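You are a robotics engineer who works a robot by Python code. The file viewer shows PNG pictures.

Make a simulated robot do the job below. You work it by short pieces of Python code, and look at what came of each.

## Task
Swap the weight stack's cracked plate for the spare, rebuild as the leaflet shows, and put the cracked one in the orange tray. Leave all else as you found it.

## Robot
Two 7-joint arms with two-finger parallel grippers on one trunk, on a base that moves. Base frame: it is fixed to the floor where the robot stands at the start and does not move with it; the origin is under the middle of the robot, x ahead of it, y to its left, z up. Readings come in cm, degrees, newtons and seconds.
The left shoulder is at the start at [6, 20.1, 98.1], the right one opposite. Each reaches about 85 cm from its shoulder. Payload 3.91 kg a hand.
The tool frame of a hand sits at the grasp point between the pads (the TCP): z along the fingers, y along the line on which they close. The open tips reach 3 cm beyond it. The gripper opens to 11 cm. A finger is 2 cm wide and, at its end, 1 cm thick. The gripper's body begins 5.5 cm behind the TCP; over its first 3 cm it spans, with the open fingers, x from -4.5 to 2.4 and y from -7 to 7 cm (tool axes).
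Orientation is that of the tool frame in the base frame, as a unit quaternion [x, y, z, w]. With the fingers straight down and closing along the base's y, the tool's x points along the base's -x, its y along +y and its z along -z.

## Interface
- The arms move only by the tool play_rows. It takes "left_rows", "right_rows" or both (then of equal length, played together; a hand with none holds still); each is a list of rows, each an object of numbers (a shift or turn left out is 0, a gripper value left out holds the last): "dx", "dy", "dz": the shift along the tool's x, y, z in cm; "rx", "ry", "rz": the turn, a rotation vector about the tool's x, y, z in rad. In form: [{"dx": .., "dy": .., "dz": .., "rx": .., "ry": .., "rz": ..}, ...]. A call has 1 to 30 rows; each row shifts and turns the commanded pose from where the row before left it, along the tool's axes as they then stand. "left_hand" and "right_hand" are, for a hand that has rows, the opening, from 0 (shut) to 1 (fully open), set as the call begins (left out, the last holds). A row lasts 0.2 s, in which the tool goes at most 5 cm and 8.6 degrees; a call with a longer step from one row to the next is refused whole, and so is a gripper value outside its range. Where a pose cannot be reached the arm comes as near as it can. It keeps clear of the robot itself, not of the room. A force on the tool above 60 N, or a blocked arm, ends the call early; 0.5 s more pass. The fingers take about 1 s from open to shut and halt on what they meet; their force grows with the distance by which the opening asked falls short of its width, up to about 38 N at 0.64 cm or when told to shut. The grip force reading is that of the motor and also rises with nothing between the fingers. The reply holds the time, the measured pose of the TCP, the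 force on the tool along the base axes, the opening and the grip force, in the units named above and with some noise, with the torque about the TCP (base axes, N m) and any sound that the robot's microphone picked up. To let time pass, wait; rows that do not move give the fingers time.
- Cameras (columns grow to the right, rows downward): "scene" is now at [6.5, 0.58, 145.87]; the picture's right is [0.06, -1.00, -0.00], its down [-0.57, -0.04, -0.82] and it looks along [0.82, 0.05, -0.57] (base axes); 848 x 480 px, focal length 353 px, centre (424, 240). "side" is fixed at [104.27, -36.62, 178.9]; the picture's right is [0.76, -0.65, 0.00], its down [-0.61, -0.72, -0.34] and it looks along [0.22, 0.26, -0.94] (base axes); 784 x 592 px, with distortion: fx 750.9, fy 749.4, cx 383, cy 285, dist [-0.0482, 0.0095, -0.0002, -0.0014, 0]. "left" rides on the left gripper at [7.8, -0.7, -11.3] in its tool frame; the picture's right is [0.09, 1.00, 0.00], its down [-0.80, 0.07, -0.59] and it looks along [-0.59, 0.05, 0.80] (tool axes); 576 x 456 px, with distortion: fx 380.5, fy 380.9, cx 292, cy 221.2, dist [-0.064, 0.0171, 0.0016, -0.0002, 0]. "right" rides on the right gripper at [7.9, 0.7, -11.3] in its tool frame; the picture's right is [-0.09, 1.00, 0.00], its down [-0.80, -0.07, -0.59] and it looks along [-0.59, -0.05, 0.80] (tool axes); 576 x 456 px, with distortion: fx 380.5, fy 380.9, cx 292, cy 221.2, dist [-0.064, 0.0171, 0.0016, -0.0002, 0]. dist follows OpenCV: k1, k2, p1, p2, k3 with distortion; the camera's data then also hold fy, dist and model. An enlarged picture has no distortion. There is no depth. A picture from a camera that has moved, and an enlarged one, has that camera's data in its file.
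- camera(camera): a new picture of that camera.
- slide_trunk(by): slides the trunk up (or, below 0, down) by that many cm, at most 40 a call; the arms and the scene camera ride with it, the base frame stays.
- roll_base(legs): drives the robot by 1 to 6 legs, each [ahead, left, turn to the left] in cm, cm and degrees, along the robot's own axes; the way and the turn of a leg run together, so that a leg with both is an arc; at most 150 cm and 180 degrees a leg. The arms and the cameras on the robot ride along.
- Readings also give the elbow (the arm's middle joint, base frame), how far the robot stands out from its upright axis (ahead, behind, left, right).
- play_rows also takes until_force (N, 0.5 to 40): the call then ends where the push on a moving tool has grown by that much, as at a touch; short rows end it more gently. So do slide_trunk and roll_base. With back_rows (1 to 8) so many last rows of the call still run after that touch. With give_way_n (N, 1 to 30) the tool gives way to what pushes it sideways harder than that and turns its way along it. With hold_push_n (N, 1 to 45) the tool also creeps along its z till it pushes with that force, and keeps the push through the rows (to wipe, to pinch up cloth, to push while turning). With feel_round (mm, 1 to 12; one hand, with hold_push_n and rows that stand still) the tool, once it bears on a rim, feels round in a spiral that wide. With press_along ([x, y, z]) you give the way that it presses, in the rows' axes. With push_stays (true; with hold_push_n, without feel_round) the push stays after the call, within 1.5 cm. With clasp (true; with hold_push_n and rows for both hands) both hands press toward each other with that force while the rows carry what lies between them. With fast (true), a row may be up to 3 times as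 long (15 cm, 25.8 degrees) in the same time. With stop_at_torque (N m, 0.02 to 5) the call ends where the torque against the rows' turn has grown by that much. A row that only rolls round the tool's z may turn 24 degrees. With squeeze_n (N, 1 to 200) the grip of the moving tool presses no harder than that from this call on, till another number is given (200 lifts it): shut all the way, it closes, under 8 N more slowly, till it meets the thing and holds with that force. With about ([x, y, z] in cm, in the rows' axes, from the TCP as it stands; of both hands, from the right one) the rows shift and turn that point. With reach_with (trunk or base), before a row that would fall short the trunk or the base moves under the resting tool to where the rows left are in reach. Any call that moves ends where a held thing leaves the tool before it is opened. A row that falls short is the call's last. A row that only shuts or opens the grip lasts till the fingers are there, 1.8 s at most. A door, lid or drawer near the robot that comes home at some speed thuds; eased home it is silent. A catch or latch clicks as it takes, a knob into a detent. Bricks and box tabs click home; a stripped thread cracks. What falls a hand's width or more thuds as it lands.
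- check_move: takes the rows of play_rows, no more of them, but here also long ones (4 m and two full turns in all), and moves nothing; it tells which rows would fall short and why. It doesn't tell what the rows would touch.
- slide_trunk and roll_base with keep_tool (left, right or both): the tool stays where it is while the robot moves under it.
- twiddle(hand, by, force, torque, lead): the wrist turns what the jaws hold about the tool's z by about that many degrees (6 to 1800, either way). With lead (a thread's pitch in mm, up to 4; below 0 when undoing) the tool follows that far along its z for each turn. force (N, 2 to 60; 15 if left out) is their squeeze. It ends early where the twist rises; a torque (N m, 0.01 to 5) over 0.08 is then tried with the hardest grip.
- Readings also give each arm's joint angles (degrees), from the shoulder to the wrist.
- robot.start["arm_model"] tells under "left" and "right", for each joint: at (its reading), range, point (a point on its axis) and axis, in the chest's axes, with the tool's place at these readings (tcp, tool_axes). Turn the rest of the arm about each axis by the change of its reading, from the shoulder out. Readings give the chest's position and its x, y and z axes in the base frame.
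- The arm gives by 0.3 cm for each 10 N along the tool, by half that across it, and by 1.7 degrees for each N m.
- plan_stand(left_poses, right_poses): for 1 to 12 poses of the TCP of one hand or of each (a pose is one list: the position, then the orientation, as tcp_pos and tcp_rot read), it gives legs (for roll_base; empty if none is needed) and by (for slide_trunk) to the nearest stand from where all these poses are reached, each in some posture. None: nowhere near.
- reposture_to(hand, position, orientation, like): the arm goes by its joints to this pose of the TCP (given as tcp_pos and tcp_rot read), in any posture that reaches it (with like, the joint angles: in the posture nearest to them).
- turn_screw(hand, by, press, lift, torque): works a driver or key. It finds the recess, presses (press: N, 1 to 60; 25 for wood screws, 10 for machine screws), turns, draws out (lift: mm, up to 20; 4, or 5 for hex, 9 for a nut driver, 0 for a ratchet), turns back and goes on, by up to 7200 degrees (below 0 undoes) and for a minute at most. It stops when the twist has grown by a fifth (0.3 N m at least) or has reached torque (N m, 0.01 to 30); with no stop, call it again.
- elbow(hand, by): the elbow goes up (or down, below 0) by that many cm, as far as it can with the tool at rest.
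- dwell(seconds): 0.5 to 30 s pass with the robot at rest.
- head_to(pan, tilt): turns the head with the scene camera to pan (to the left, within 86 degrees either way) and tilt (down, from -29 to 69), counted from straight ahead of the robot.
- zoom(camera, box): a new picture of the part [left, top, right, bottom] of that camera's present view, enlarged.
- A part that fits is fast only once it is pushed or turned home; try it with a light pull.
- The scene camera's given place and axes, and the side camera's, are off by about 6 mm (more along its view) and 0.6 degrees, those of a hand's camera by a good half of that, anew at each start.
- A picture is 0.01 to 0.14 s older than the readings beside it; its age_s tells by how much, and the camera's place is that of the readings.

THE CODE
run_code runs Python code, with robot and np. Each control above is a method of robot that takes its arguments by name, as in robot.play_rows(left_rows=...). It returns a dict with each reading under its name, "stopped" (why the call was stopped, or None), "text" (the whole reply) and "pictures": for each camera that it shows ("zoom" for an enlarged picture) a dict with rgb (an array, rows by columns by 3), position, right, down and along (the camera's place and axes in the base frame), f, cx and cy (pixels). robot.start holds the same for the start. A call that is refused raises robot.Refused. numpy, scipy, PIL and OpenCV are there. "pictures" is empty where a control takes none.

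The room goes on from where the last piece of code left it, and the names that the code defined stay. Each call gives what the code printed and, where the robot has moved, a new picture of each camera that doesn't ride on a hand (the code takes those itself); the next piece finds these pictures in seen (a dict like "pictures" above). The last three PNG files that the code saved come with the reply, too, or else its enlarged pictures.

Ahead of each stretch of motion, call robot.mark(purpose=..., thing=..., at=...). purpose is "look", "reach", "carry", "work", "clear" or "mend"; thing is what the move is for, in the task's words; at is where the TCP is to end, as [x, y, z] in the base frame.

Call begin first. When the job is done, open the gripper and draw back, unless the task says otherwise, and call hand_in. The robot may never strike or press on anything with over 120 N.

Request:
begin()

```text
The code runs in /workdir/runs/start0.
time: 0.0
left_tcp_pos: [42.58, 13.56, 111.93]
left_tcp_rot: [0.0, 1.0, 0.0, -0.001]
left_contact_force: [-0.1, -0.2, 0.1]
left_wrist_torque: [-0.01, 0.0, 0.04]
left_width: 10.99
left_gripper_force: 0.0
left_joint angles: [-24.4, 16.1, 2.7, 78.0, -18.6, 95.0, 26.8]
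left_elbow: [14.37, 27.6, 129.83]
right_tcp_pos: [35.37, -13.22, 111.89]
right_tcp_rot: [0.0, 1.0, 0.001, -0.001]
right_contact_force: [0.3, 0.3, 0.9]
right_wrist_torque: [-0.01, 0.0, 0.0]
right_width: 11.0
right_gripper_force: 0.1
right_joint angles: [-21.0, 6.0, 12.2, 91.2, -18.0, 94.1, 33.7]
right_elbow: [9.49, -30.5, 130.09]
trunk travel left (down, up): [-42.5, 16.5]
robot x, y, heading: [-0.2, 0.47, -0.1]
stands out: [47.5, 28.7, 35.1, 38.1]
chest position: [0.12, -0.04, 98.03]
chest axes: [[1.0, 0.0, -0.0014], [0.0, 1.0, 0.0], [0.0014, 0.0, 1.0]]
head pan, tilt: [3.6, 34.4]
at 0 s; pictures: scene, side
```

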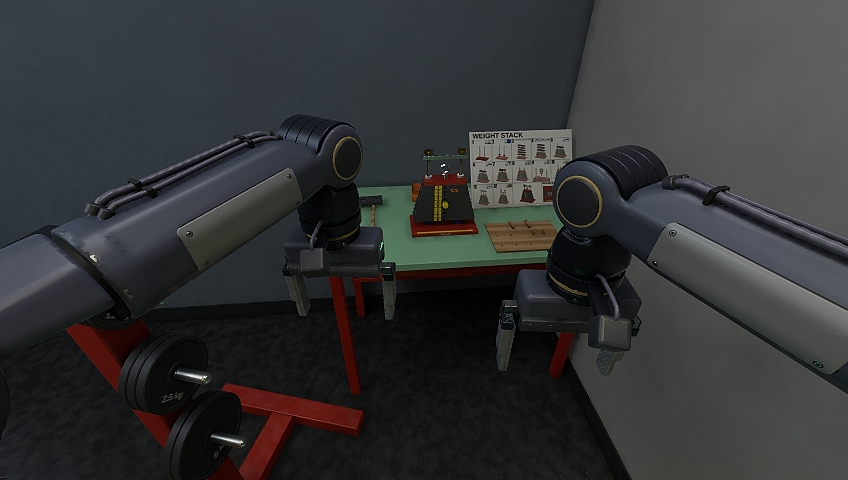

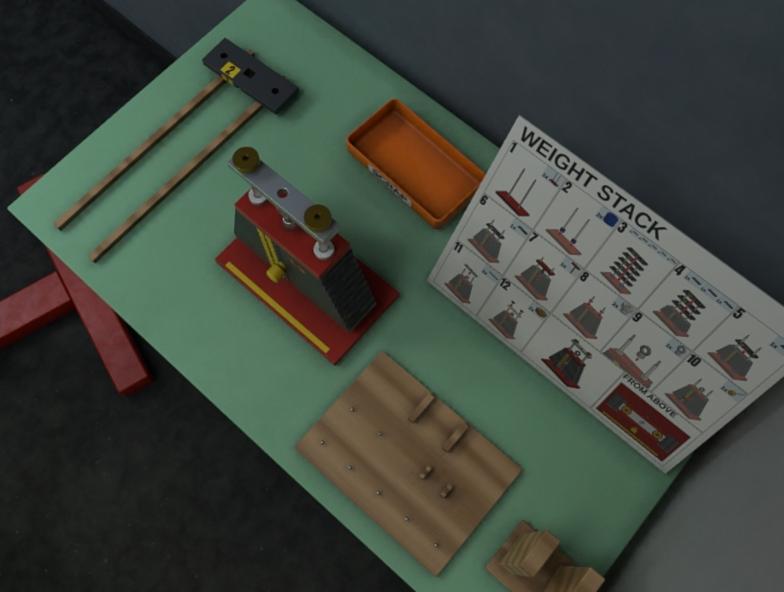

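```python
from PIL import Image
import cv2
def save(p,name,scale=1):
    im=Image.fromarray(p['rgb'] if isinstance(p,dict) else p)
    if scale!=1: im=im.resize((int(im.width*scale),int(im.height*scale)),Image.LANCZOS)
    im.save(name)
print(robot.start.keys())
print(robot.start['pictures']['side'].keys())
r=robot.zoom(camera='scene',box=[462,122,582,212]); save(r['pictures']['zoom'],'a.png'); print(r['text'])
r=robot.zoom(camera='scene',box=[390,140,500,245]); save(r['pictures']['zoom'],'b.png')
r=robot.zoom(camera='side',box=[420,105,784,485]); save(r['pictures']['zoom'],'c.png')
print(r['pictures']['zoom']['rgb'].shape)
```

```text
dict_keys(['stopped', 'text', 'time', 'left_tcp_pos', 'left_tcp_rot', 'left_contact_force', 'left_wrist_torque', 'left_width', 'left_gripper_force', 'left_joint angles', 'left_elbow', 'right_tcp_pos', 'right_tcp_rot', 'right_contact_force', 'right_wrist_torque', 'right_width', 'right_gripper_force', 'right_joint angles', 'right_elbow', 'trunk travel left (down, up)', 'robot x, y, heading', 'stands out', 'chest position', 'chest axes', 'head pan, tilt', 'pictures', 'arm_model'])
dict_keys(['position', 'right', 'down', 'along', 'f', 'cx', 'cy', 'fy', 'dist', 'model', 'age_s', 'rgb'])
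5.33 times; it has an f, cx and cy of its own
(591, 784, 3)
at 0 s; pictures: a.png, b.png, c.png
```

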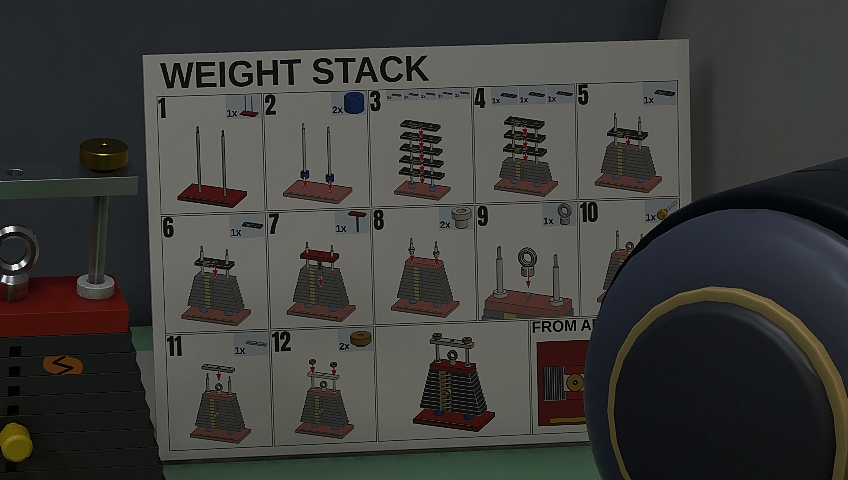

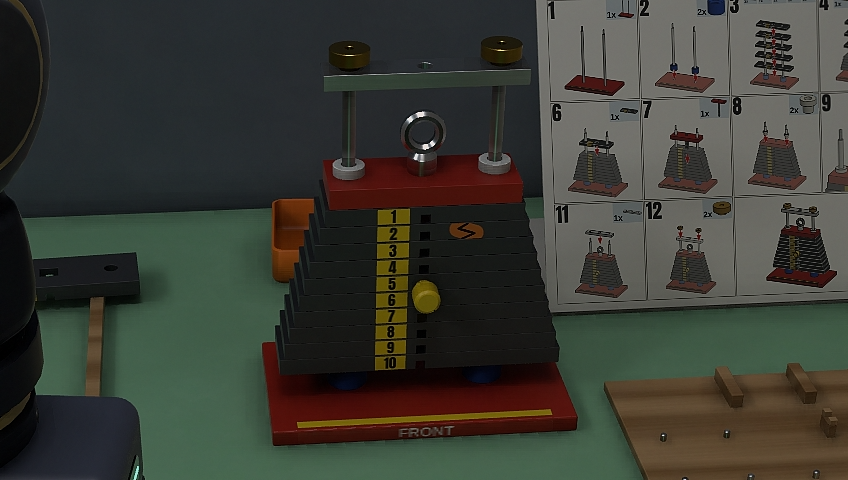

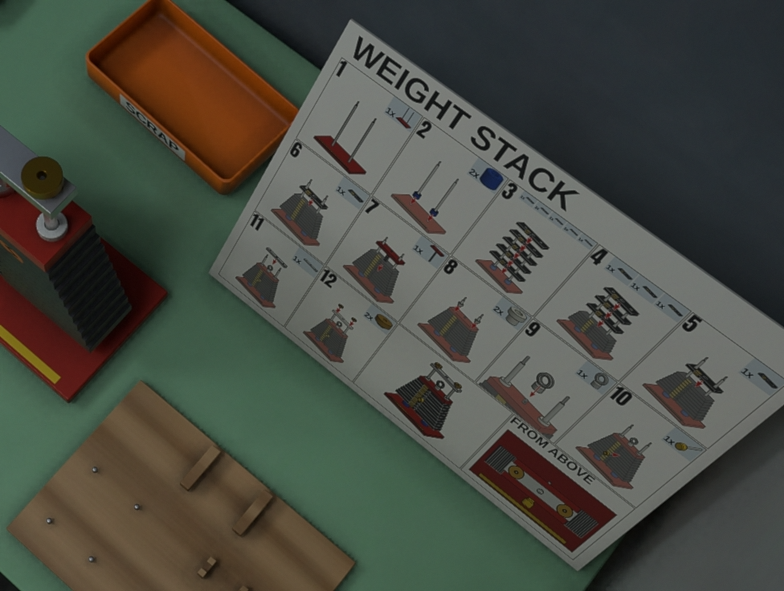

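```python
def gain(p,g=1.8):
    a=p['rgb'] if isinstance(p,dict) else p
    return (255*np.clip(a/255.*g,0,1)**0.85).astype(np.uint8)
def Z(cam,box,name,g=1.6):
    r=robot.zoom(camera=cam,box=box); p=r['pictures']['zoom']; save(gain(p,g),name); return p
p=Z('side',[590,320,720,420],'a.png')
p=Z('side',[430,200,580,345],'b.png')
p=Z('side',[520,310,700,480],'c.png')
```

```text
at 0 s; pictures: a.png, b.png, c.png
```

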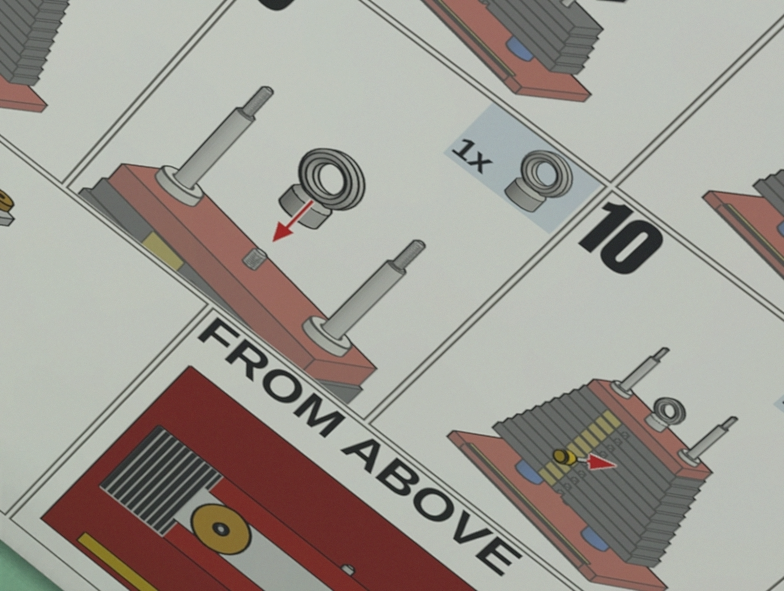

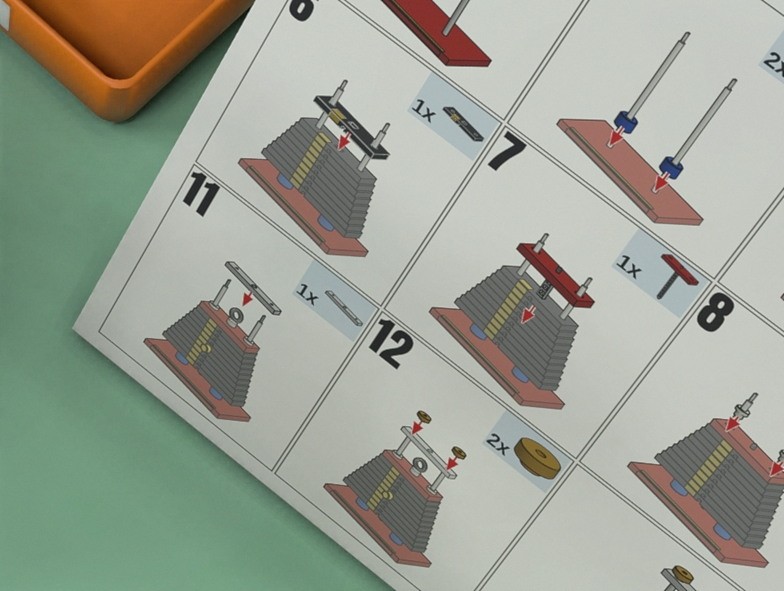

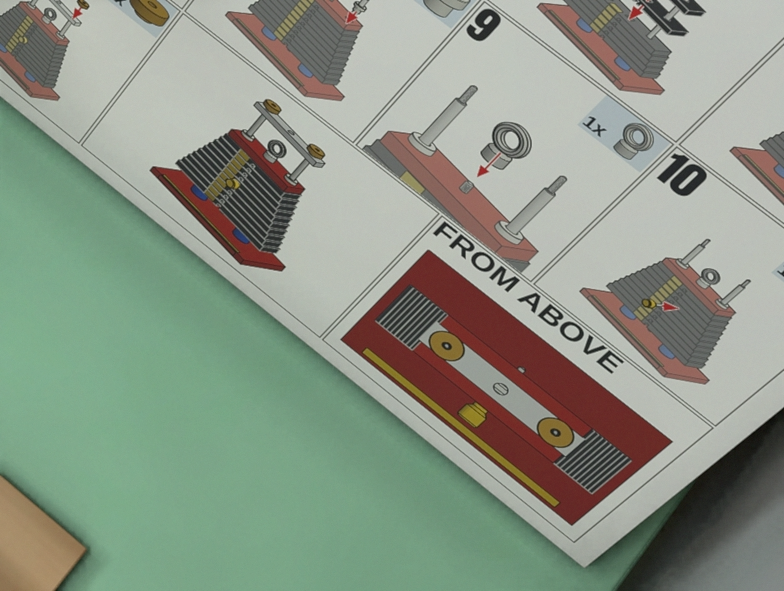

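```python
ps1=Z('side',[200,135,410,375],'a.png')
ps2=Z('side',[285,340,625,592],'b.png')
ps3=Z('side',[40,20,320,280],'c.png')
```

```text
at 0 s; pictures: a.png, b.png, c.png
```

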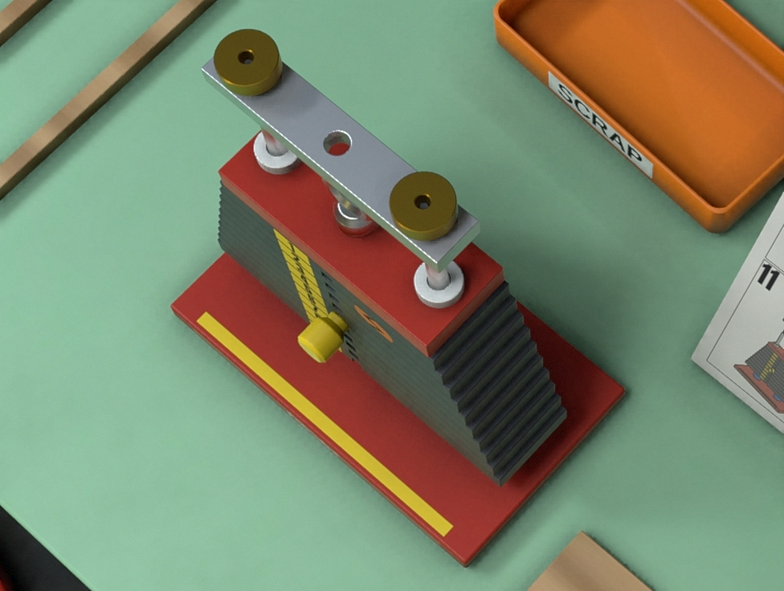

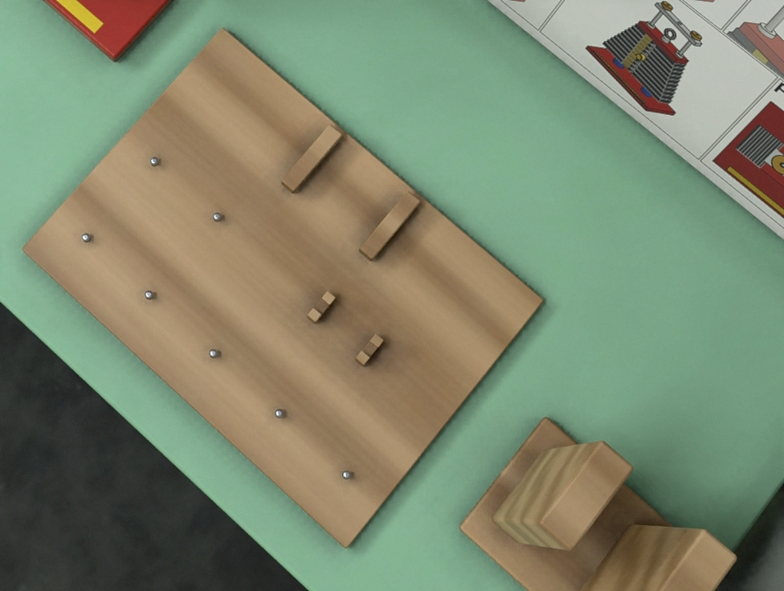

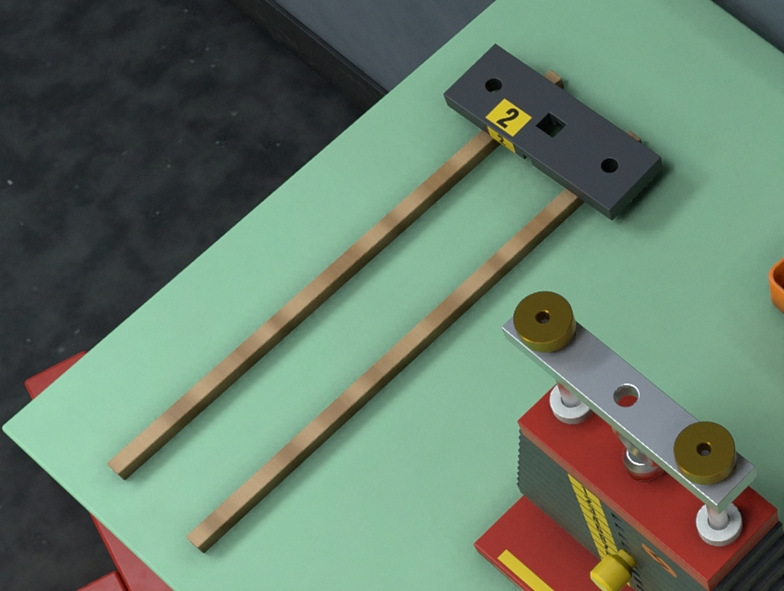

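```python
def ray(p,u,v):
    fx=p['f']; fy=p.get('fy',fx) or fx
    d=p.get('dist',None)
    if d is not None and np.any(np.array(d)!=0):
        K=np.array([[fx,0,p['cx']],[0,fy,p['cy']],[0,0,1.]])
        x,y=cv2.undistortPoints(np.array([[[u,v]]],float),K,np.array(d,float))[0,0]
    else: x=(u-p['cx'])/fx; y=(v-p['cy'])/fy
    D=np.array(p['right'])*x+np.array(p['down'])*y+np.array(p['along'])
    return np.array(p['position'],float),D/np.linalg.norm(D)
def proj(p,X):
    X=np.atleast_2d(np.array(X,float))-np.array(p['position'])
    R=np.array([p['right'],p['down'],p['along']],float)
    c=X@np.linalg.inv(R)
    x=c[:,0]/c[:,2]; y=c[:,1]/c[:,2]
    d=p.get('dist',None)
    if d is not None:
        k1,k2,p1,p2,k3=d; r2=x*x+y*y; k=1+k1*r2+k2*r2*r2+k3*r2**3
        x,y=x*k+2*p1*x*y+p2*(r2+2*x*x), y*k+p1*(r2+2*y*y)+2*p2*x*y
    fy=p.get('fy',p['f']) or p['f']
    o=np.stack([x*p['f']+p['cx'],y*fy+p['cy']],1)
    return o[0] if len(o)==1 else o
def tri(*obs):
    A=np.zeros((3,3));b=np.zeros(3);rs=[]
    for p,u,v in obs:
        o,d=ray(p,u,v);M=np.eye(3)-np.outer(d,d);A+=M;b+=M@o;rs.append((o,M))
    X=np.linalg.solve(A,b)
    return X,[round(float(np.linalg.norm(M@(X-o))),2) for o,M in rs]
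def onz(p,u,v,z):
    o,d=ray(p,u,v);return o+d*(z-o[2])/d[2]
np.set_printoptions(precision=2,suppress=True,linewidth=160)
pc1=Z('scene',[390,140,500,245],'a.png',2.0)
pc2=Z('scene',[470,200,580,275],'b.png',2.0)
pc3=Z('scene',[330,175,440,275],'c.png',2.0)
print({k:v for k,v in pc1.items() if k!='rgb'})
print({k:v for k,v in ps1.items() if k!='rgb'})
print(robot.start['arm_model'])
```

```text
{'position': array([  6.5 ,   0.58, 145.87]), 'right': array([ 0.06, -1.  , -0.  ]), 'down': array([-0.57, -0.04, -0.82]), 'along': array([ 0.82,  0.05, -0.57]), 'f': 1615.5, 'cx': 328.0, 'cy': 457.1, 'age_s': 0.037}
{'position': array([104.27, -36.62, 178.9 ]), 'right': array([ 0.76, -0.65,  0.  ]), 'down': array([-0.61, -0.72, -0.34]), 'along': array([ 0.22,  0.26, -0.94]), 'f': 1839.7, 'cx': 583.6, 'cy': 369.5, 'age_s': 0.042}
{'left': {'at': [-24.37, 16.11, 2.65, 78.05, -18.61, 94.98, 26.84], 'range': [[-129.0, 129.0], [-84.0, 118.0], [-147.0, 147.0], [2.0, 152.0], [-164.0, 164.0], [-115.0, 115.0], [-172.0, 172.0]], 'point': [[5.89, 14.63, -15.09], [5.87, 20.15, 0.03], [8.41, 22.4, 9.58], [14.36, 27.65, 31.87], [23.24, 23.16, 32.76], [42.09, 13.62, 34.64], [42.11, 13.62, 27.64]], 'axis': [[-0.0013, 0.3429, 0.9394], [0.413, 0.8557, -0.3118], [-0.2514, -0.222, -0.9421], [0.4531, 0.8331, -0.3172], [-0.8888, 0.4497, -0.0886], [0.4514, 0.8923, 0.0007], [-0.002, 0.0002, 1.0]], 'slides': [False, False, False, False, False, False, False], 'tcp': [42.13, 13.61, 14.14], 'tool_axes': [[-1.0, -0.0001, -0.002], [-0.0001, 1.0, -0.0002], [0.002, -0.0002, -1.0]]}, 'right': {'at': [-20.99, 6.0, 12.22, 91.21, -17.99, 94.07, 33.74], 'range': [[-129.0, 129.0], [-84.0, 118.0], [-147.0, 147.0], [2.0, 152.0], [-164.0, 164.0], [-115.0, 115.0], [-172.0, 172.0]], 'point': [[5.89, -14.62, -15.09], [5.87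, -20.14, 0.03], [6.84, -23.24, 9.64], [9.12, -30.47, 32.05], [17.4, -24.94, 32.77], [35.0, -13.18, 34.3], [35.01, -13.18, 27.3]], 'axis': [[0.0013, 0.3429, -0.9394], [-0.3587, 0.877, 0.3196], [0.0963, -0.3058, 0.9472], [-0.5471, 0.7787, 0.307], [0.8293, 0.5541, 0.0723], [-0.5555, 0.8315, -0.001], [0.0017, -0.0001, -1.0]], 'slides': [False, False, False, False, False, False, False], 'tcp': [35.03, -13.19, 13.8], 'tool_axes': [[-1.0, 0.0, -0.0017], [0.0, 1.0, -0.0001], [0.0017, -0.0001, -1.0]]}}
at 0 s; pictures: a.png, b.png, c.png
```

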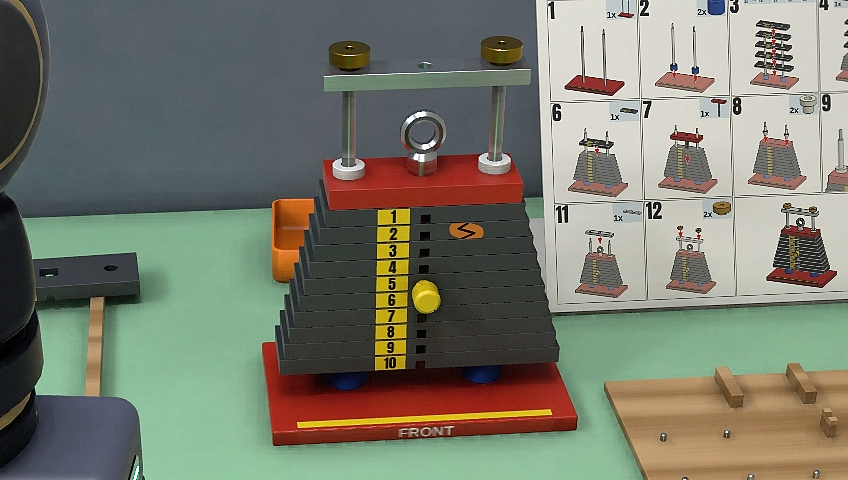

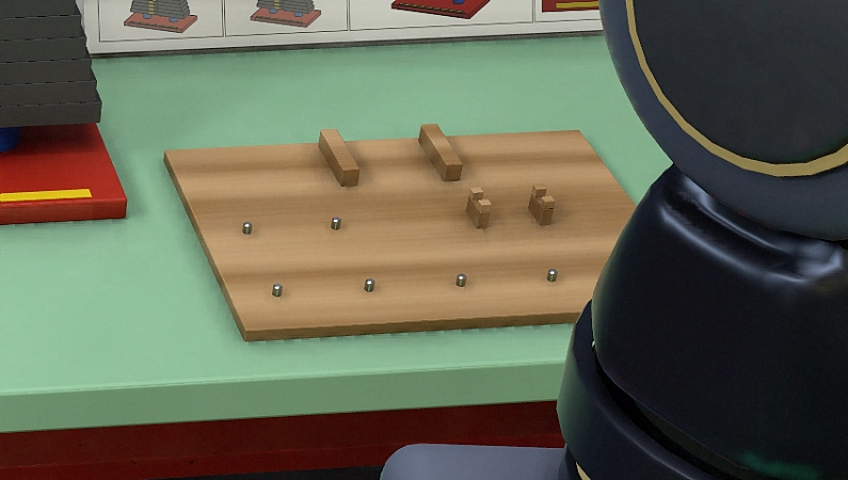

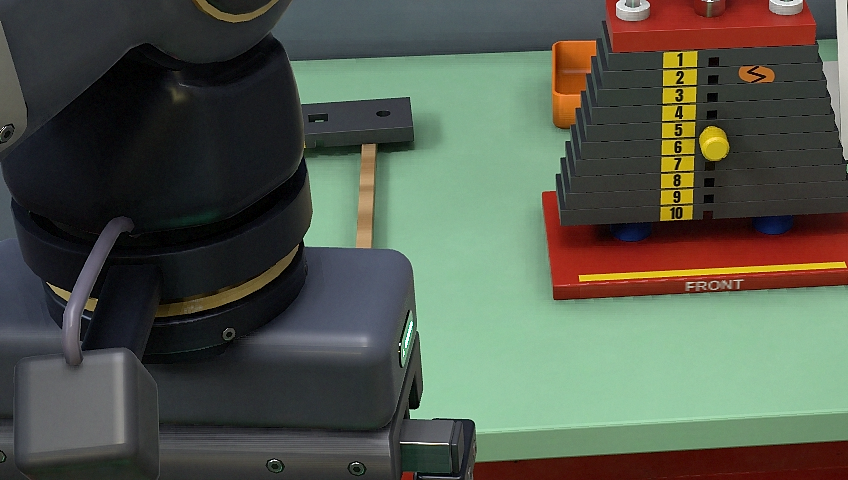

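```python
P={}
def T(n,*o):
    X,e=tri(*o);P[n]=X;print(n,X,e)
T('nutL',(pc1,349,48),(ps1,246,58))
T('nutR',(pc1,502,43),(ps1,423,202))
T('barhole',(pc1,425,65),(ps1,338,143))
T('baseFR',(pc1,577,417),(ps1,467,562))
T('baseFL',(pc1,272,433),(ps1,172,306))
T('redFR',(pc1,522,175),(ps1,430,349))
T('redFL',(pc1,329,181),(ps1,220,170))
T('pin',(pc1,427,300),(ps1,314,349))
T('peg1',(pc2,247,225),(ps2,155,161))
T('peg2',(pc2,336,221),(ps2,218,217))
T('peg3',(pc2,277,287),(ps2,87,237))
T('peg4',(pc2,370,283),(ps2,150,295))
T('peg5',(pc2,461,278),(ps2,214,353))
T('peg6',(pc2,552,272),(ps2,280,413))
T('boardBL',(pc2,164,152),(ps2,222,28))
T('boardFL',(pc2,246,332),(ps2,23,248))
T('boardBR',(pc2,579,130),(ps2,544,299))
T('sparehole',(pc3,383,113),(ps3,609,165))
T('sparesq',(pc3,318,117),(ps3,550,124))
T('spareBR',(pc3,411,97),(ps3,661,160))
T('spareFR',(pc3,414,127),(ps3,613,211))
for n,(u,v) in dict(tl=(9,208),t2=(416,592),t3=(270,0),t4=(600,578),t5=(668,470)).items(): print(n,onz(seen['side'] if 'seen' in globals() and 'side' in seen else robot.start['pictures']['side'],u,v,72.5))
```

```text
nutL [119.63   5.96 103.84] [0.29, 0.29]
nutR [121.31  -5.1  103.89] [0.24, 0.24]
barhole [120.52   0.44 102.38] [0.26, 0.26]
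baseFR [115.53 -12.69  75.41] [0.27, 0.27]
baseFL [111.87  11.35  75.23] [0.35, 0.35]
redFR [118.85  -7.34  94.53] [0.51, 0.51]
redFL [116.71   7.06  94.59] [0.47, 0.47]
pin [115.53  -0.42  85.56] [0.32, 0.32]
peg1 [113.25 -19.27  75.5 ] [0.28, 0.28]
peg2 [114.01 -24.31  75.48] [0.28, 0.28]
peg3 [107.25 -20.2   75.54] [0.25, 0.25]
peg4 [107.98 -25.26  75.52] [0.25, 0.25]
peg5 [108.74 -30.24  75.55] [0.24, 0.24]
peg6 [109.5  -35.25  75.64] [0.26, 0.26]
boardBL [121.83 -15.39  74.81] [0.29, 0.29]
boardFL [103.91 -18.2   74.93] [0.19, 0.19]
boardBR [125.73 -40.45  74.99] [0.25, 0.25]
sparehole [136.23  28.36  76.43] [0.35, 0.35]
sparesq [135.07  33.84  76.47] [0.35, 0.35]
spareBR [139.36  26.37  76.41] [0.41, 0.41]
spareFR [134.2   25.3   76.24] [0.39, 0.39]
tl [92.07 40.48 72.5 ]
t2 [104.34 -43.34  72.5 ]
t3 [148.08  46.03  72.5 ]
t4 [124.16 -58.    72.5 ]
t5 [141.56 -54.21  72.5 ]
at 0 s; pictures: none, as the robot has not moved
```

```python
sc=robot.start['pictures']['scene']; sd=robot.start['pictures']['side']
yaw=np.radians(8.55); e1=np.array([np.cos(yaw),np.sin(yaw),0]); e2=np.array([-np.sin(yaw),np.cos(yaw),0]); ez=np.array([0,0,1.])
O=np.array([120.5,0.43,0])
def toT(X): X=np.array(X)-O; return np.array([X@e1,X@e2,X[2]])
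def frT(u,v,z): return O+u*e1+v*e2+z*ez
for n,(u,v,z) in dict(foot1=(362,412,5),foot2=(358,436,0),foot3=(225,384,5),legL=(355,394,0),legR=(555,377,0),legLB=(361,316,0),wall1=(572,372,0),wall2=(620,478,0),rackfoot=(255,478,5),back=(200,330,0)).items():
    X=onz(sc,u,v,z);print(n,X,toT(X))
for k in P: print(k,toT(P[k]))
for n,(u,v,z) in dict(trayA=(347,140,77.5),trayB=(394,99,77.5),trayC=(437,226,77.5),railA0=(57,226,75),railB0=(93,260,75),leafL=(429,281,74),leafR=(666,472,74),tableL=(9,208,74),tableF=(416,592,74),tableR=(600,578,74)).items():
    X=onz(sd,u,v,z);print(n,X,toT(X))
p=Z('side',[650,365,725,435],'a.png')
p=Z('side',[530,330,610,400],'b.png')
p=Z('side',[470,500,620,592],'c.png')
```

```text
foot1 [84.59 31.12  5.  ] [-30.95  35.69   5.  ]
foot2 [77.37 31.74  0.  ] [-38.    37.38   0.  ]
foot3 [93.43 94.19  5.  ] [-12.83  96.74   5.  ]
legL [95.37 37.04  0.  ] [-19.41  39.94   0.  ]
legR [109.69 -54.04   0.  ] [-18.79 -52.26   0.  ]
legLB [141.79  44.18   0.  ] [27.56 40.1   0.  ]
wall1 [112.91 -62.7    0.  ] [-16.89 -61.3    0.  ]
wall2 [ 68.51 -67.77   0.  ] [-61.55 -59.71   0.  ]
rackfoot [58.22 64.06  5.  ] [-52.13  72.18   5.  ]
back [126.51 127.53   0.  ] [ 24.84 124.79   0.  ]
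nutL [ -0.04   5.6  103.84]
nutR [ -0.02  -5.59 103.89]
barhole [  0.02   0.   102.38]
baseFR [ -6.86 -12.23  75.41]
baseFL [-6.91 12.08 75.23]
redFR [-2.79 -7.44 94.53]
redFL [-2.76  7.12 94.59]
pin [-5.04 -0.1  85.56]
peg1 [-10.1  -18.41  75.5 ]
peg2 [-10.1  -23.5   75.48]
peg3 [-16.17 -18.43  75.54]
peg4 [-16.2  -23.54  75.52]
peg5 [-16.19 -28.58  75.55]
peg6 [-16.18 -33.64  75.64]
boardBL [ -1.03 -15.84  74.81]
boardFL [-19.18 -15.96  74.93]
boardBR [ -0.91 -41.21  74.99]
sparehole [19.71 25.28 76.43]
sparesq [19.37 30.87 76.47]
spareBR [22.51 22.85 76.41]
spareFR [17.24 22.56 76.24]
trayA [138.82  12.93  77.5 ] [19.98  9.63 77.5 ]
trayB [149.2  13.9  77.5] [30.38  9.06 77.5 ]
trayC [139.78  -6.92  77.5 ] [ 17.97 -10.13  77.5 ]
railA0 [96.48 31.18 75.  ] [-19.18  33.98  75.  ]
railB0 [97.69 22.84 75.  ] [-19.22  25.55  75.  ]
leafL [134.14 -11.83  74.  ] [ 11.67 -14.16  74.  ]
leafR [140.62 -53.97  74.  ] [ 11.81 -56.78  74.  ]
tableL [92.25 39.4  74.  ] [-22.15  42.73  74.  ]
tableF [104.34 -43.24  74.  ] [-22.48 -40.79  74.  ]
tableR [123.88 -57.7   74.  ] [ -5.3  -57.98  74.  ]
at 0 s; pictures: a.png, b.png, c.png
```

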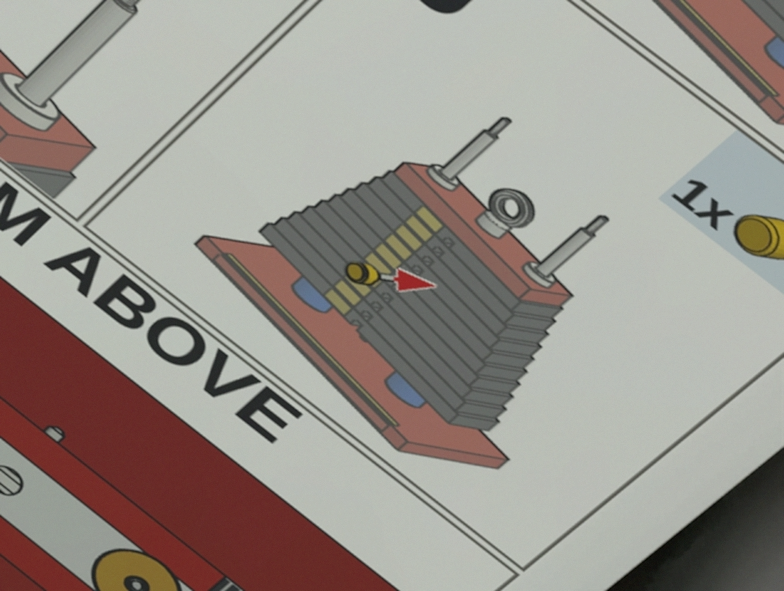

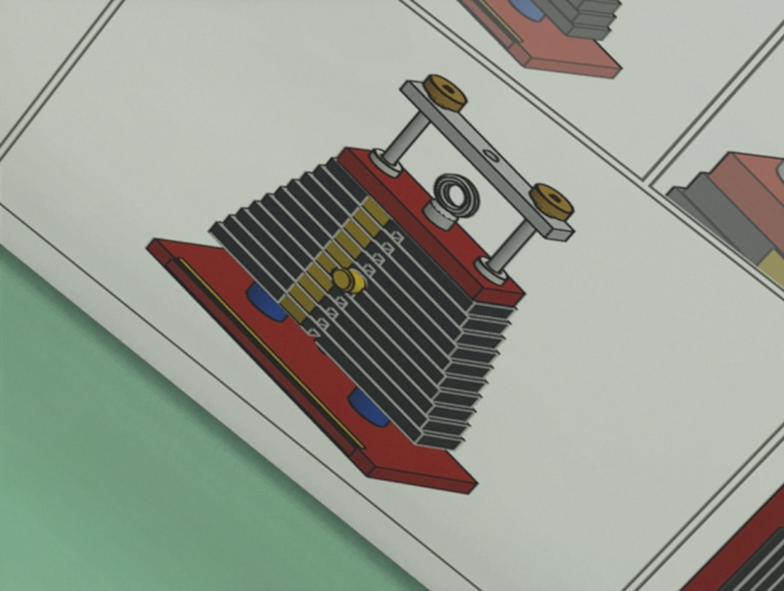

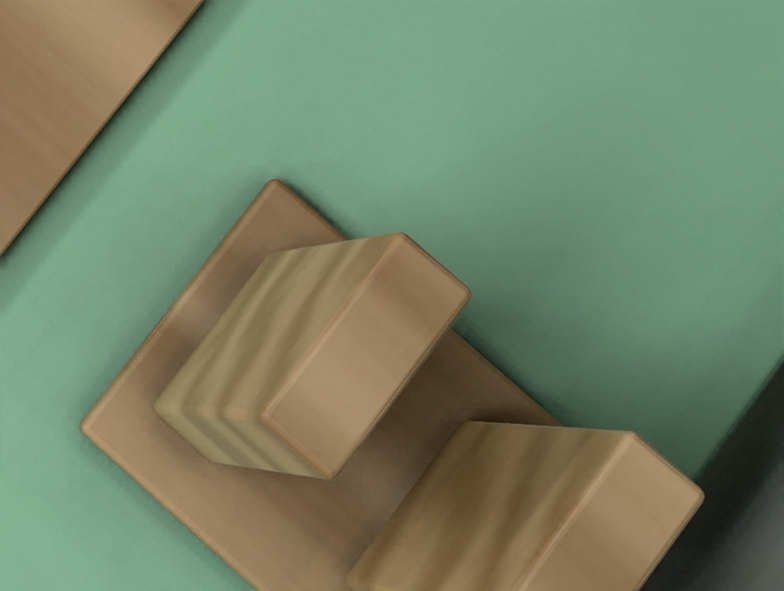

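```python
from scipy.spatial.transform import Rotation as Rot, Slerp
from scipy.optimize import least_squares
AM=robot.start['arm_model']
def fk(h,q):
    m=AM[h];R=np.eye(3);t=np.zeros(3);pts=[]
    for i in range(7):
        a=np.array(m['axis'][i]);a=a/np.linalg.norm(a);p=np.array(m['point'][i])
        pts.append(R@p+t)
        Ri=Rot.from_rotvec(a*np.radians(q[i]-m['at'][i])).as_matrix()
        t=R@(p-Ri@p)+t;R=R@Ri
    return R@np.array(m['tcp'])+t,R@np.array(m['tool_axes']).T,pts
def ik(h,p,R,q0=None,w=0.01):
    m=AM[h];lo,hi=np.array(m['range']).T
    q0=np.array(m['at'] if q0 is None else q0,float)
    def f(q):
        x,Rq,_=fk(h,q)
        return np.r_[x-p,Rot.from_matrix(Rq@R.T).as_rotvec()*30,w*(q-q0)*0.3]
    s=least_squares(f,np.clip(q0,lo+3.1,hi-3.1),bounds=(lo+3,hi-3))
    return s.x,np.linalg.norm(s.fun[:6])
def ori(z,y):
    z=np.array(z,float);z/=np.linalg.norm(z);y=np.array(y,float);y-=z*(y@z);y/=np.linalg.norm(y)
    return np.stack([np.cross(y,z),y,z],1)
D=[0,0,-1]
c45=[np.sin(np.radians(60)),0,-np.cos(np.radians(60))]
tests=[('right','nutR',(0,-5.6,106),ori(D,[0,1,0])),('right','nutL',(0,5.6,106),ori(D,[0,1,0])),
('right','nutpark',(-13,-21,78.5),ori(D,[0,1,0])),('right','bar+',(0,0,104),ori(D,[1,0,0])),('right','bar-',(0,0,104),ori(D,[-1,0,0])),
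('right','barpark+',(-3.5,-27.5,79),ori(D,[1,0,0])),('right','barpark-',(-3.5,-27.5,79),ori(D,[-1,0,0])),
('right','top hi+',(0,0,113),ori(D,[1,0,0])),('right','top hi-',(0,0,113),ori(D,[-1,0,0])),
('right','pin60',(-6,0,86.5),ori(c45,[0,1,0])),('right','pin60out',(-14,0,86.5),ori(c45,[0,1,0])),
('left','p+',(0,0,93),ori(D,[1,0,0])),('left','p-',(0,0,93),ori(D,[-1,0,0])),('left','p+hi',(0,0,109),ori(D,[1,0,0])),
('left','spare+',(19.4,31,78),ori(D,[1,0,0])),('left','spare-',(19.4,31,78),ori(D,[-1,0,0])),
('left','tray+',(23,0,78),ori(D,[1,0,0])),('left','tray-',(23,0,78),ori(D,[-1,0,0])),('left','rail+',(0,30,78),ori(D,[1,0,0]))]
for (su,sv,sz) in [(-48,-3,104),(-42,-3,104)]:
    print(su,sv,sz)
    for h,n,p,R in tests:
        q,e=ik(h,np.array(p)-np.array([su,sv,sz]),R)
        print(f'{h:5s} {n:9s}',q.round(0),round(e,2),(fk(h,q)[2][3]+[su,sv,sz]).round(0))
```

```text
-48 -3 104
right nutR      [-24.  36.  10.  77. -23.  79.  39.] 0.0 [-24. -25. 132.]
right nutL      [-35.  49.  10.  62. -22.  84.  47.] 0.0 [-21. -17. 130.]
right nutpark   [-13.  43. -14. 126. -40.  16.  41.] 0.0 [-20. -27. 129.]
right bar+      [-40.  43.  -9.  73. -11.  76. 126.] 0.0 [-24. -18. 132.]
right bar-      [-19.  45.  26.  73. -34.  81. -39.] 0.0 [-20. -24. 129.]
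right barpark+  [-12.  48. -27. 106.  -1.  27.  85.] 0.0 [-18. -26. 127.]
right barpark-  [ 22.  46.  17. 106. -55.  40. -53.] 0.0 [-20. -40. 123.]
right top hi+   [-40.  41.  -6.  60. -12.  91. 126.] 0.0 [-25. -18. 133.]
right top hi-   [-24.  43.  26.  60. -31.  95. -43.] 0.0 [-21. -23. 131.]
right pin60     [ -21.   67.   26.  124. -132.   85.  146.] 0.01 [-13. -17. 120.]
right pin60out  [ -33.   70.   27.  132. -122.   93.  159.] 0.01 [-16. -11. 121.]
left  p+        [-11.  46.  20.  89. -36.  63. -42.] 0.0 [-18.  21. 128.]
left  p-        [-40.  46. -23.  89.  -2.  55. 114.] 0.0 [-23.  10. 131.]
left  p+hi      [-18.  36.  20.  73. -28.  86. -48.] 0.0 [-23.  21. 132.]
left  spare+    [ 16.  78.   9.  26. -30.  73. -96.] 0.01 [-10.  28. 108.]
left  spare-    [ 12.  78.  -8.  26. -12.  72.  80.] 0.01 [-10.  26. 108.]
left  tray+     [-12.  97.   3.   5. -23.  80. -74.] 2.19 [ -9.   9. 103.]
left  tray-     [-12.  97.  -1.   5. -19.  80. 106.] 2.17 [ -9.   9. 103.]
left  rail+     [ 29.  48.  15.  94. -47.  43. -73.] 0.0 [-20.  36. 121.]
-42 -3 104
right nutR      [-26.  29.  11.  90. -22.  75.  44.] 0.0 [-22. -27. 134.]
right nutL      [-37.  42.  11.  76. -21.  79.  53.] 0.0 [-18. -19. 132.]
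right nutpark   [-25.  44. -27. 137. -27.   4.  32.] 0.01 [-15. -22. 130.]
right bar+      [-44.  36.  -8.  86. -12.  71. 132.] 0.0 [-22. -20. 135.]
right bar-      [-20.  38.  29.  86. -32.  77. -33.] 0.0 [-16. -26. 131.]
right barpark+  [-15.  44. -31. 119.   3.  19.  80.] 0.0 [-13. -26. 129.]
right barpark-  [ 22.  40.  14. 119. -61.  33. -46.] 0.0 [-16. -40. 126.]
right top hi+   [-44.  33.  -5.  74. -13.  87. 132.] 0.0 [-23. -21. 135.]
right top hi-   [-24.  35.  29.  74. -29.  91. -36.] 0.0 [-18. -25. 133.]
right pin60     [ -29.   69.   27.  131. -125.   92.  156.] 0.01 [ -9. -13. 121.]
right pin60out  [ -42.   74.   31.  136. -112.  100.  169.] 0.01 [-12.  -6. 120.]
left  p+        [-13.  40.  21. 102. -37.  58. -35.] 0.0 [-15.  22. 130.]
left  p-        [-47.  41. -26. 102.  -2.  50. 117.] 0.0 [-21.  11. 134.]
left  p+hi      [-20.  28.  21.  86. -25.  82. -44.] 0.0 [-21.  22. 134.]
left  spare+    [ 21.  65.  14.  56. -38.  60. -87.] 0.0 [ -8.  33. 114.]
left  spare-    [  8.  65. -17.  56.  -5.  56.  79.] 0.0 [ -6.  26. 116.]
left  tray+     [-10.  83.  11.  36. -33.  69. -64.] 0.01 [ -3.  13. 110.]
left  tray-     [-17.  83. -12.  36.  -8.  66. 109.] 0.0 [ -4.   9. 111.]
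left  rail+     [ 31.  42.  13. 107. -51.  36. -68.] 0.0 [-17.  37. 124.]
at 0 s; pictures: none, as the robot has not moved
```

```python
robot.mark(purpose='look',thing='weight stack',at=[35.4,-13.2,111.9])
r=robot.head_to(pan=0,tilt=54); print(r['text'])
def pose(p,R): return list(map(float,p))+list(map(float,Rot.from_matrix(R).as_quat()))
RT=np.stack([e1,e2,ez],1)
L=[pose(frT(*p),RT@R) for h,n,p,R in tests if h=='left' and n[-1]!='-']
Rr=[pose(frT(*p),RT@R) for h,n,p,R in tests if h=='right' and n[-1]!='+']
print(robot.plan_stand(left_poses=L,right_poses=Rr)['text'])
```

```text
time: 1.2
left_tcp_pos: [42.6, 13.55, 111.96]
left_tcp_rot: [0.0, 1.0, 0.0, -0.001]
left_contact_force: [-0.1, 0.1, 0.1]
left_wrist_torque: [-0.03, 0.0, 0.0]
left_width: 10.99
left_gripper_force: 0.1
left_joint angles: [-24.4, 16.2, 2.7, 77.9, -18.6, 95.1, 26.8]
left_elbow: [14.39, 27.42, 129.63]
right_tcp_pos: [35.38, -13.23, 111.93]
right_tcp_rot: [0.0, 1.0, 0.001, -0.001]
right_contact_force: [0.1, 0.2, 0.5]
right_wrist_torque: [-0.03, -0.01, 0.02]
right_width: 11.0
right_gripper_force: 0.1
right_joint angles: [-21.0, 6.0, 12.2, 91.1, -18.0, 94.2, 33.7]
right_elbow: [9.49, -30.5, 130.09]
trunk travel left (down, up): [-42.5, 16.5]
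robot x, y, heading: [-0.2, 0.47, -0.1]
stands out: [47.5, 28.7, 35.1, 38.1]
chest position: [0.12, -0.04, 98.03]
chest axes: [[1.0, 0.0, -0.0014], [0.0, 1.0, 0.0001], [0.0014, -0.0001, 1.0]]
head pan, tilt: [-0.1, 53.9]
legs: None
by: None
at 1 s; pictures: scene, side
```

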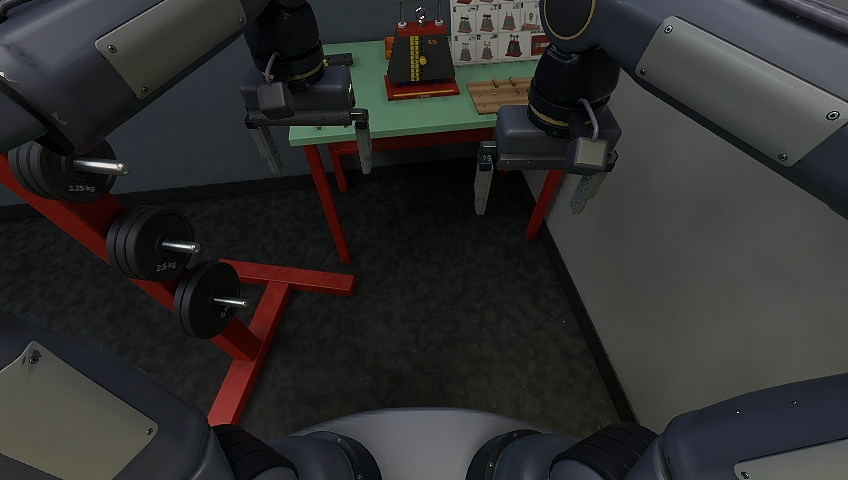

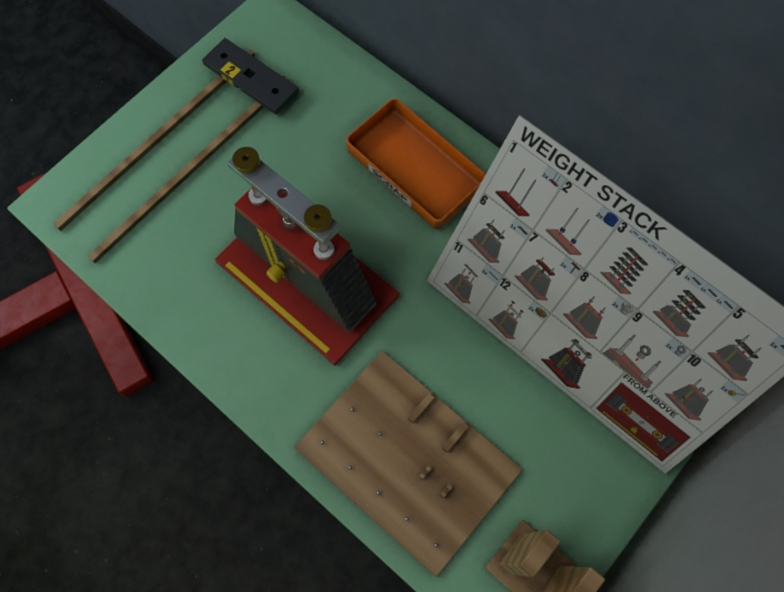

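```python
def segd(a,b,c,d):
    s=np.linspace(0,1,40)[:,None]
    A=a+(b-a)*s;B=c+(d-c)*s
    return np.linalg.norm(A[:,None]-B[None],axis=2).min()
for su in (-47,-44,-41):
  for sv in (-4,0):
    for sz in (98,106,113):
        out=[]
        for h,p,R in [('left',(23.5,1.5,78),ori(D,[1,0,0])),('left',(19.4,31,78),ori(D,[1,0,0]))]:
            S=np.array([su,sv,sz]);q,e=ik(h,np.array(p)-S,R);pts=[x+S for x in fk(h,q)[2]]
            c=min(segd(pts[i],pts[j],np.array([0,5.6,90]),np.array([0,5.6,103.5])) for i,j in((1,3),(3,5)))
            out.append(f'e={e:.1f} flex={q[3]:.0f} clr={c:.1f}')
        th=np.radians(30);S=np.array([su,sv,sz])
        q,e=ik('right',np.array([-12.6,0,87.7])-S,ori([np.sin(th),0,-np.cos(th)],[0,1,0]))
        print(su,sv,sz,out,q.round(0),round(e,1))
```

```text
-47 -4 98 ['e=1.1 flex=5 clr=1.6', 'e=0.0 flex=33 clr=23.6'] [-44.  36.  12. 123. -72.  45. 111.] 0.0
-47 -4 106 ['e=1.5 flex=5 clr=1.6', 'e=0.0 flex=30 clr=23.5'] [-29.  53.  25. 125. -97.  54. 131.] 0.0
-47 -4 113 ['e=2.4 flex=5 clr=1.9', 'e=0.0 flex=20 clr=22.6'] [-82.  73. -36. 123.  12.  -6.  51.] 0.0
-47 0 98 ['e=1.9 flex=5 clr=3.0', 'e=0.0 flex=38 clr=25.4'] [-37.  31.  15. 129. -76.  44. 111.] 0.0
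-47 0 106 ['e=2.3 flex=5 clr=3.0', 'e=0.0 flex=35 clr=25.5'] [ -19.   51.   30.  131. -102.   57.  132.] 0.0
-47 0 113 ['e=3.2 flex=5 clr=3.0', 'e=0.0 flex=27 clr=24.9'] [  -9.   69.   33.  129. -119.   68.  138.] 0.0
-44 -4 98 ['e=0.0 flex=26 clr=4.1', 'e=0.0 flex=48 clr=25.2'] [-47.  35.  14. 126. -71.  47. 116.] 0.0
-44 -4 106 ['e=0.0 flex=22 clr=4.3', 'e=0.0 flex=46 clr=25.5'] [-32.  53.  27. 128. -96.  56. 137.] 0.0
-44 -4 113 ['e=0.1 flex=5 clr=2.4', 'e=0.0 flex=40 clr=25.4'] [-87.  73. -34. 126.  15.  -6.  53.] 0.0
-44 0 98 ['e=0.0 flex=16 clr=4.4', 'e=0.0 flex=52 clr=26.8'] [-40.  30.  17. 132. -75.  46. 116.] 0.0
-44 0 106 ['e=0.0 flex=9 clr=3.7', 'e=0.0 flex=50 clr=27.2'] [ -22.   52.   32.  134. -102.   59.  138.] 0.0
-44 0 113 ['e=0.9 flex=5 clr=3.5', 'e=0.0 flex=44 clr=27.1'] [ -12.   71.   34.  132. -119.   72.  144.] 0.0
-41 -4 98 ['e=0.0 flex=43 clr=7.2', 'e=0.0 flex=59 clr=26.3'] [-51.  34.  15. 129. -69.  48. 120.] 0.0
-41 -4 106 ['e=0.0 flex=41 clr=8.4', 'e=0.0 flex=57 clr=27.0'] [-36.  54.  28. 131. -95.  58. 142.] 0.0
-41 -4 113 ['e=0.0 flex=34 clr=8.9', 'e=0.0 flex=52 clr=27.1'] [-93.  73. -33. 129.  17.  -6.  56.] 0.0
-41 0 98 ['e=0.0 flex=38 clr=7.5', 'e=0.0 flex=62 clr=27.8'] [-44.  29.  18. 135. -73.  47. 121.] 0.0
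-41 0 106 ['e=0.0 flex=35 clr=8.3', 'e=0.0 flex=61 clr=28.3'] [ -26.   53.   33.  138. -101.   62.  144.] 0.0
-41 0 113 ['e=0.0 flex=27 clr=8.2', 'e=0.0 flex=56 clr=28.5'] [-86.  71. -31. 135.  22. -15.  47.] 0.0
at 1 s; pictures: none, as the robot has not moved
```

```python
def leg_to(cur,tx,ty,th):
    x,y,h=cur;h=np.radians(h);d=np.array([tx-x,ty-y]);d=np.array([[np.cos(h),np.sin(h)],[-np.sin(h),np.cos(h)]])@d
    a=np.radians(th)-h
    V=np.eye(2) if abs(a)<1e-6 else np.array([[np.sin(a),-(1-np.cos(a))],[1-np.cos(a),np.sin(a)]])/a
    s=np.linalg.solve(V,d);return [float(s[0]),float(s[1]),float(np.degrees(a))]
tg=frT(-47.5,-2,0)
leg=leg_to(r['robot x, y, heading'],tg[0],tg[1],8.55);print(leg,tg)
robot.mark(purpose='reach',thing='weight stack',at=list(map(float,frT(-12,-15.5,112))))
r=robot.roll_base(legs=[leg]);print(r['text'])
```

```text
[73.22465412931462, -14.522513760334673, 8.65] [73.83 -8.61  0.  ]
time: 5.3
left_tcp_pos: [113.15, 12.57, 112.16]
left_tcp_rot: [-0.086, 0.996, 0.0, 0.0]
left_contact_force: [-0.6, 0.2, 0.0]
left_wrist_torque: [-0.01, -0.04, 0.02]
left_width: 10.99
left_gripper_force: 0.1
left_joint angles: [-24.4, 16.0, 2.7, 78.0, -18.6, 95.1, 26.9]
left_elbow: [83.45, 21.91, 129.83]
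right_tcp_pos: [110.69, -15.16, 111.83]
right_tcp_rot: [-0.086, 0.996, 0.0, -0.001]
right_contact_force: [0.0, -1.2, -0.2]
right_wrist_torque: [0.02, -0.06, 0.01]
right_width: 11.0
right_gripper_force: 0.0
right_joint angles: [-21.0, 5.9, 12.2, 91.3, -17.9, 94.1, 33.8]
right_elbow: [88.4, -36.7, 130.23]
trunk travel left (down, up): [-42.5, 16.5]
robot x, y, heading: [73.5, -8.63, 9.7]
stands out: [47.4, 28.7, 35.2, 38.1]
chest position: [73.84, -8.15, 98.13]
chest axes: [[0.985, 0.1724, -0.0009], [-0.1724, 0.985, 0.0], [0.0009, 0.0002, 1.0]]
head pan, tilt: [-0.1, 53.9]
at 5 s; pictures: scene, side
```

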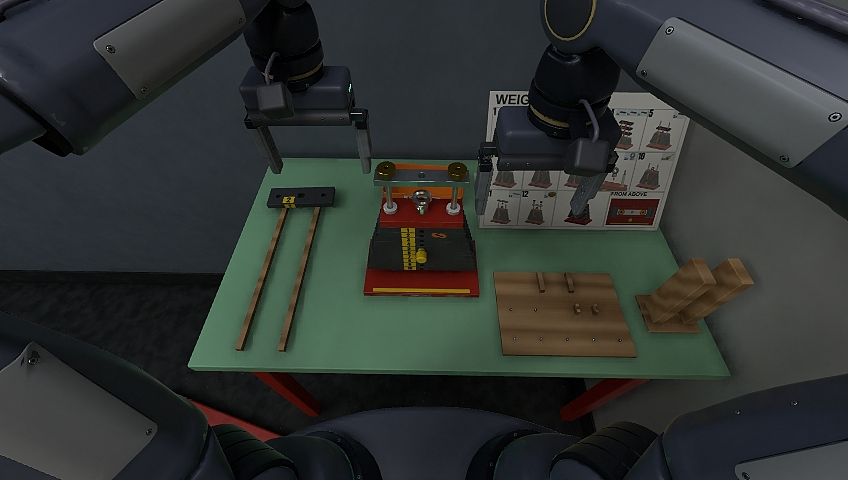

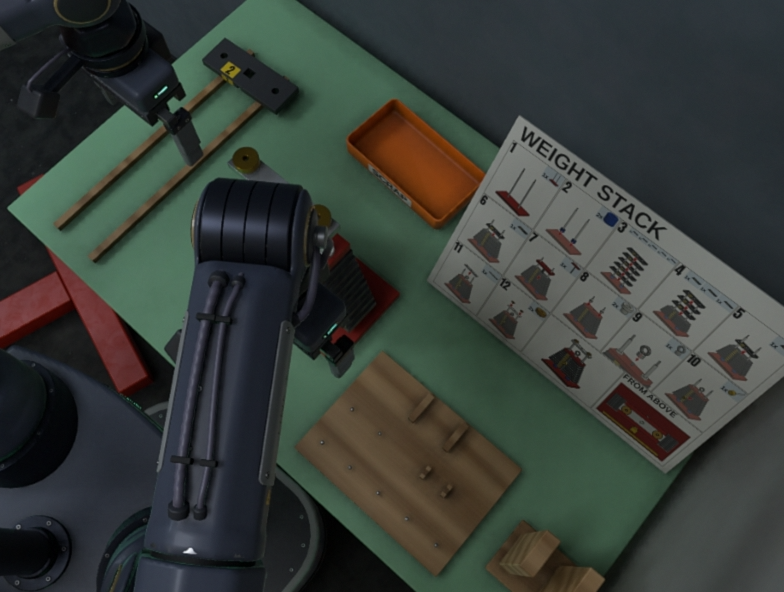

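```python
st=r
pA1=Z('scene',[355,155,490,300],'a.png',2.0)
def cam(c): return robot.camera(camera=c)['pictures'][c]
hl0=cam('left');hr0=cam('right')
save(gain(hl0,1.4),'b.png',1.5);save(gain(hr0,1.4),'c.png',1.5)
print({k:v for k,v in hl0.items() if k!='rgb'})
```

```text
{'position': array([105.61,  10.65, 123.39]), 'right': array([-0.26,  0.97, -0.  ]), 'down': array([0.78, 0.21, 0.59]), 'along': array([ 0.57,  0.15, -0.8 ]), 'f': 380.5, 'cx': 292.0, 'cy': 221.2, 'fy': 380.9, 'dist': array([-0.06,  0.02,  0.  , -0.  ,  0.  ]), 'model': 'radial', 'age_s': 0.05}
at 5 s; pictures: a.png, b.png, c.png
```

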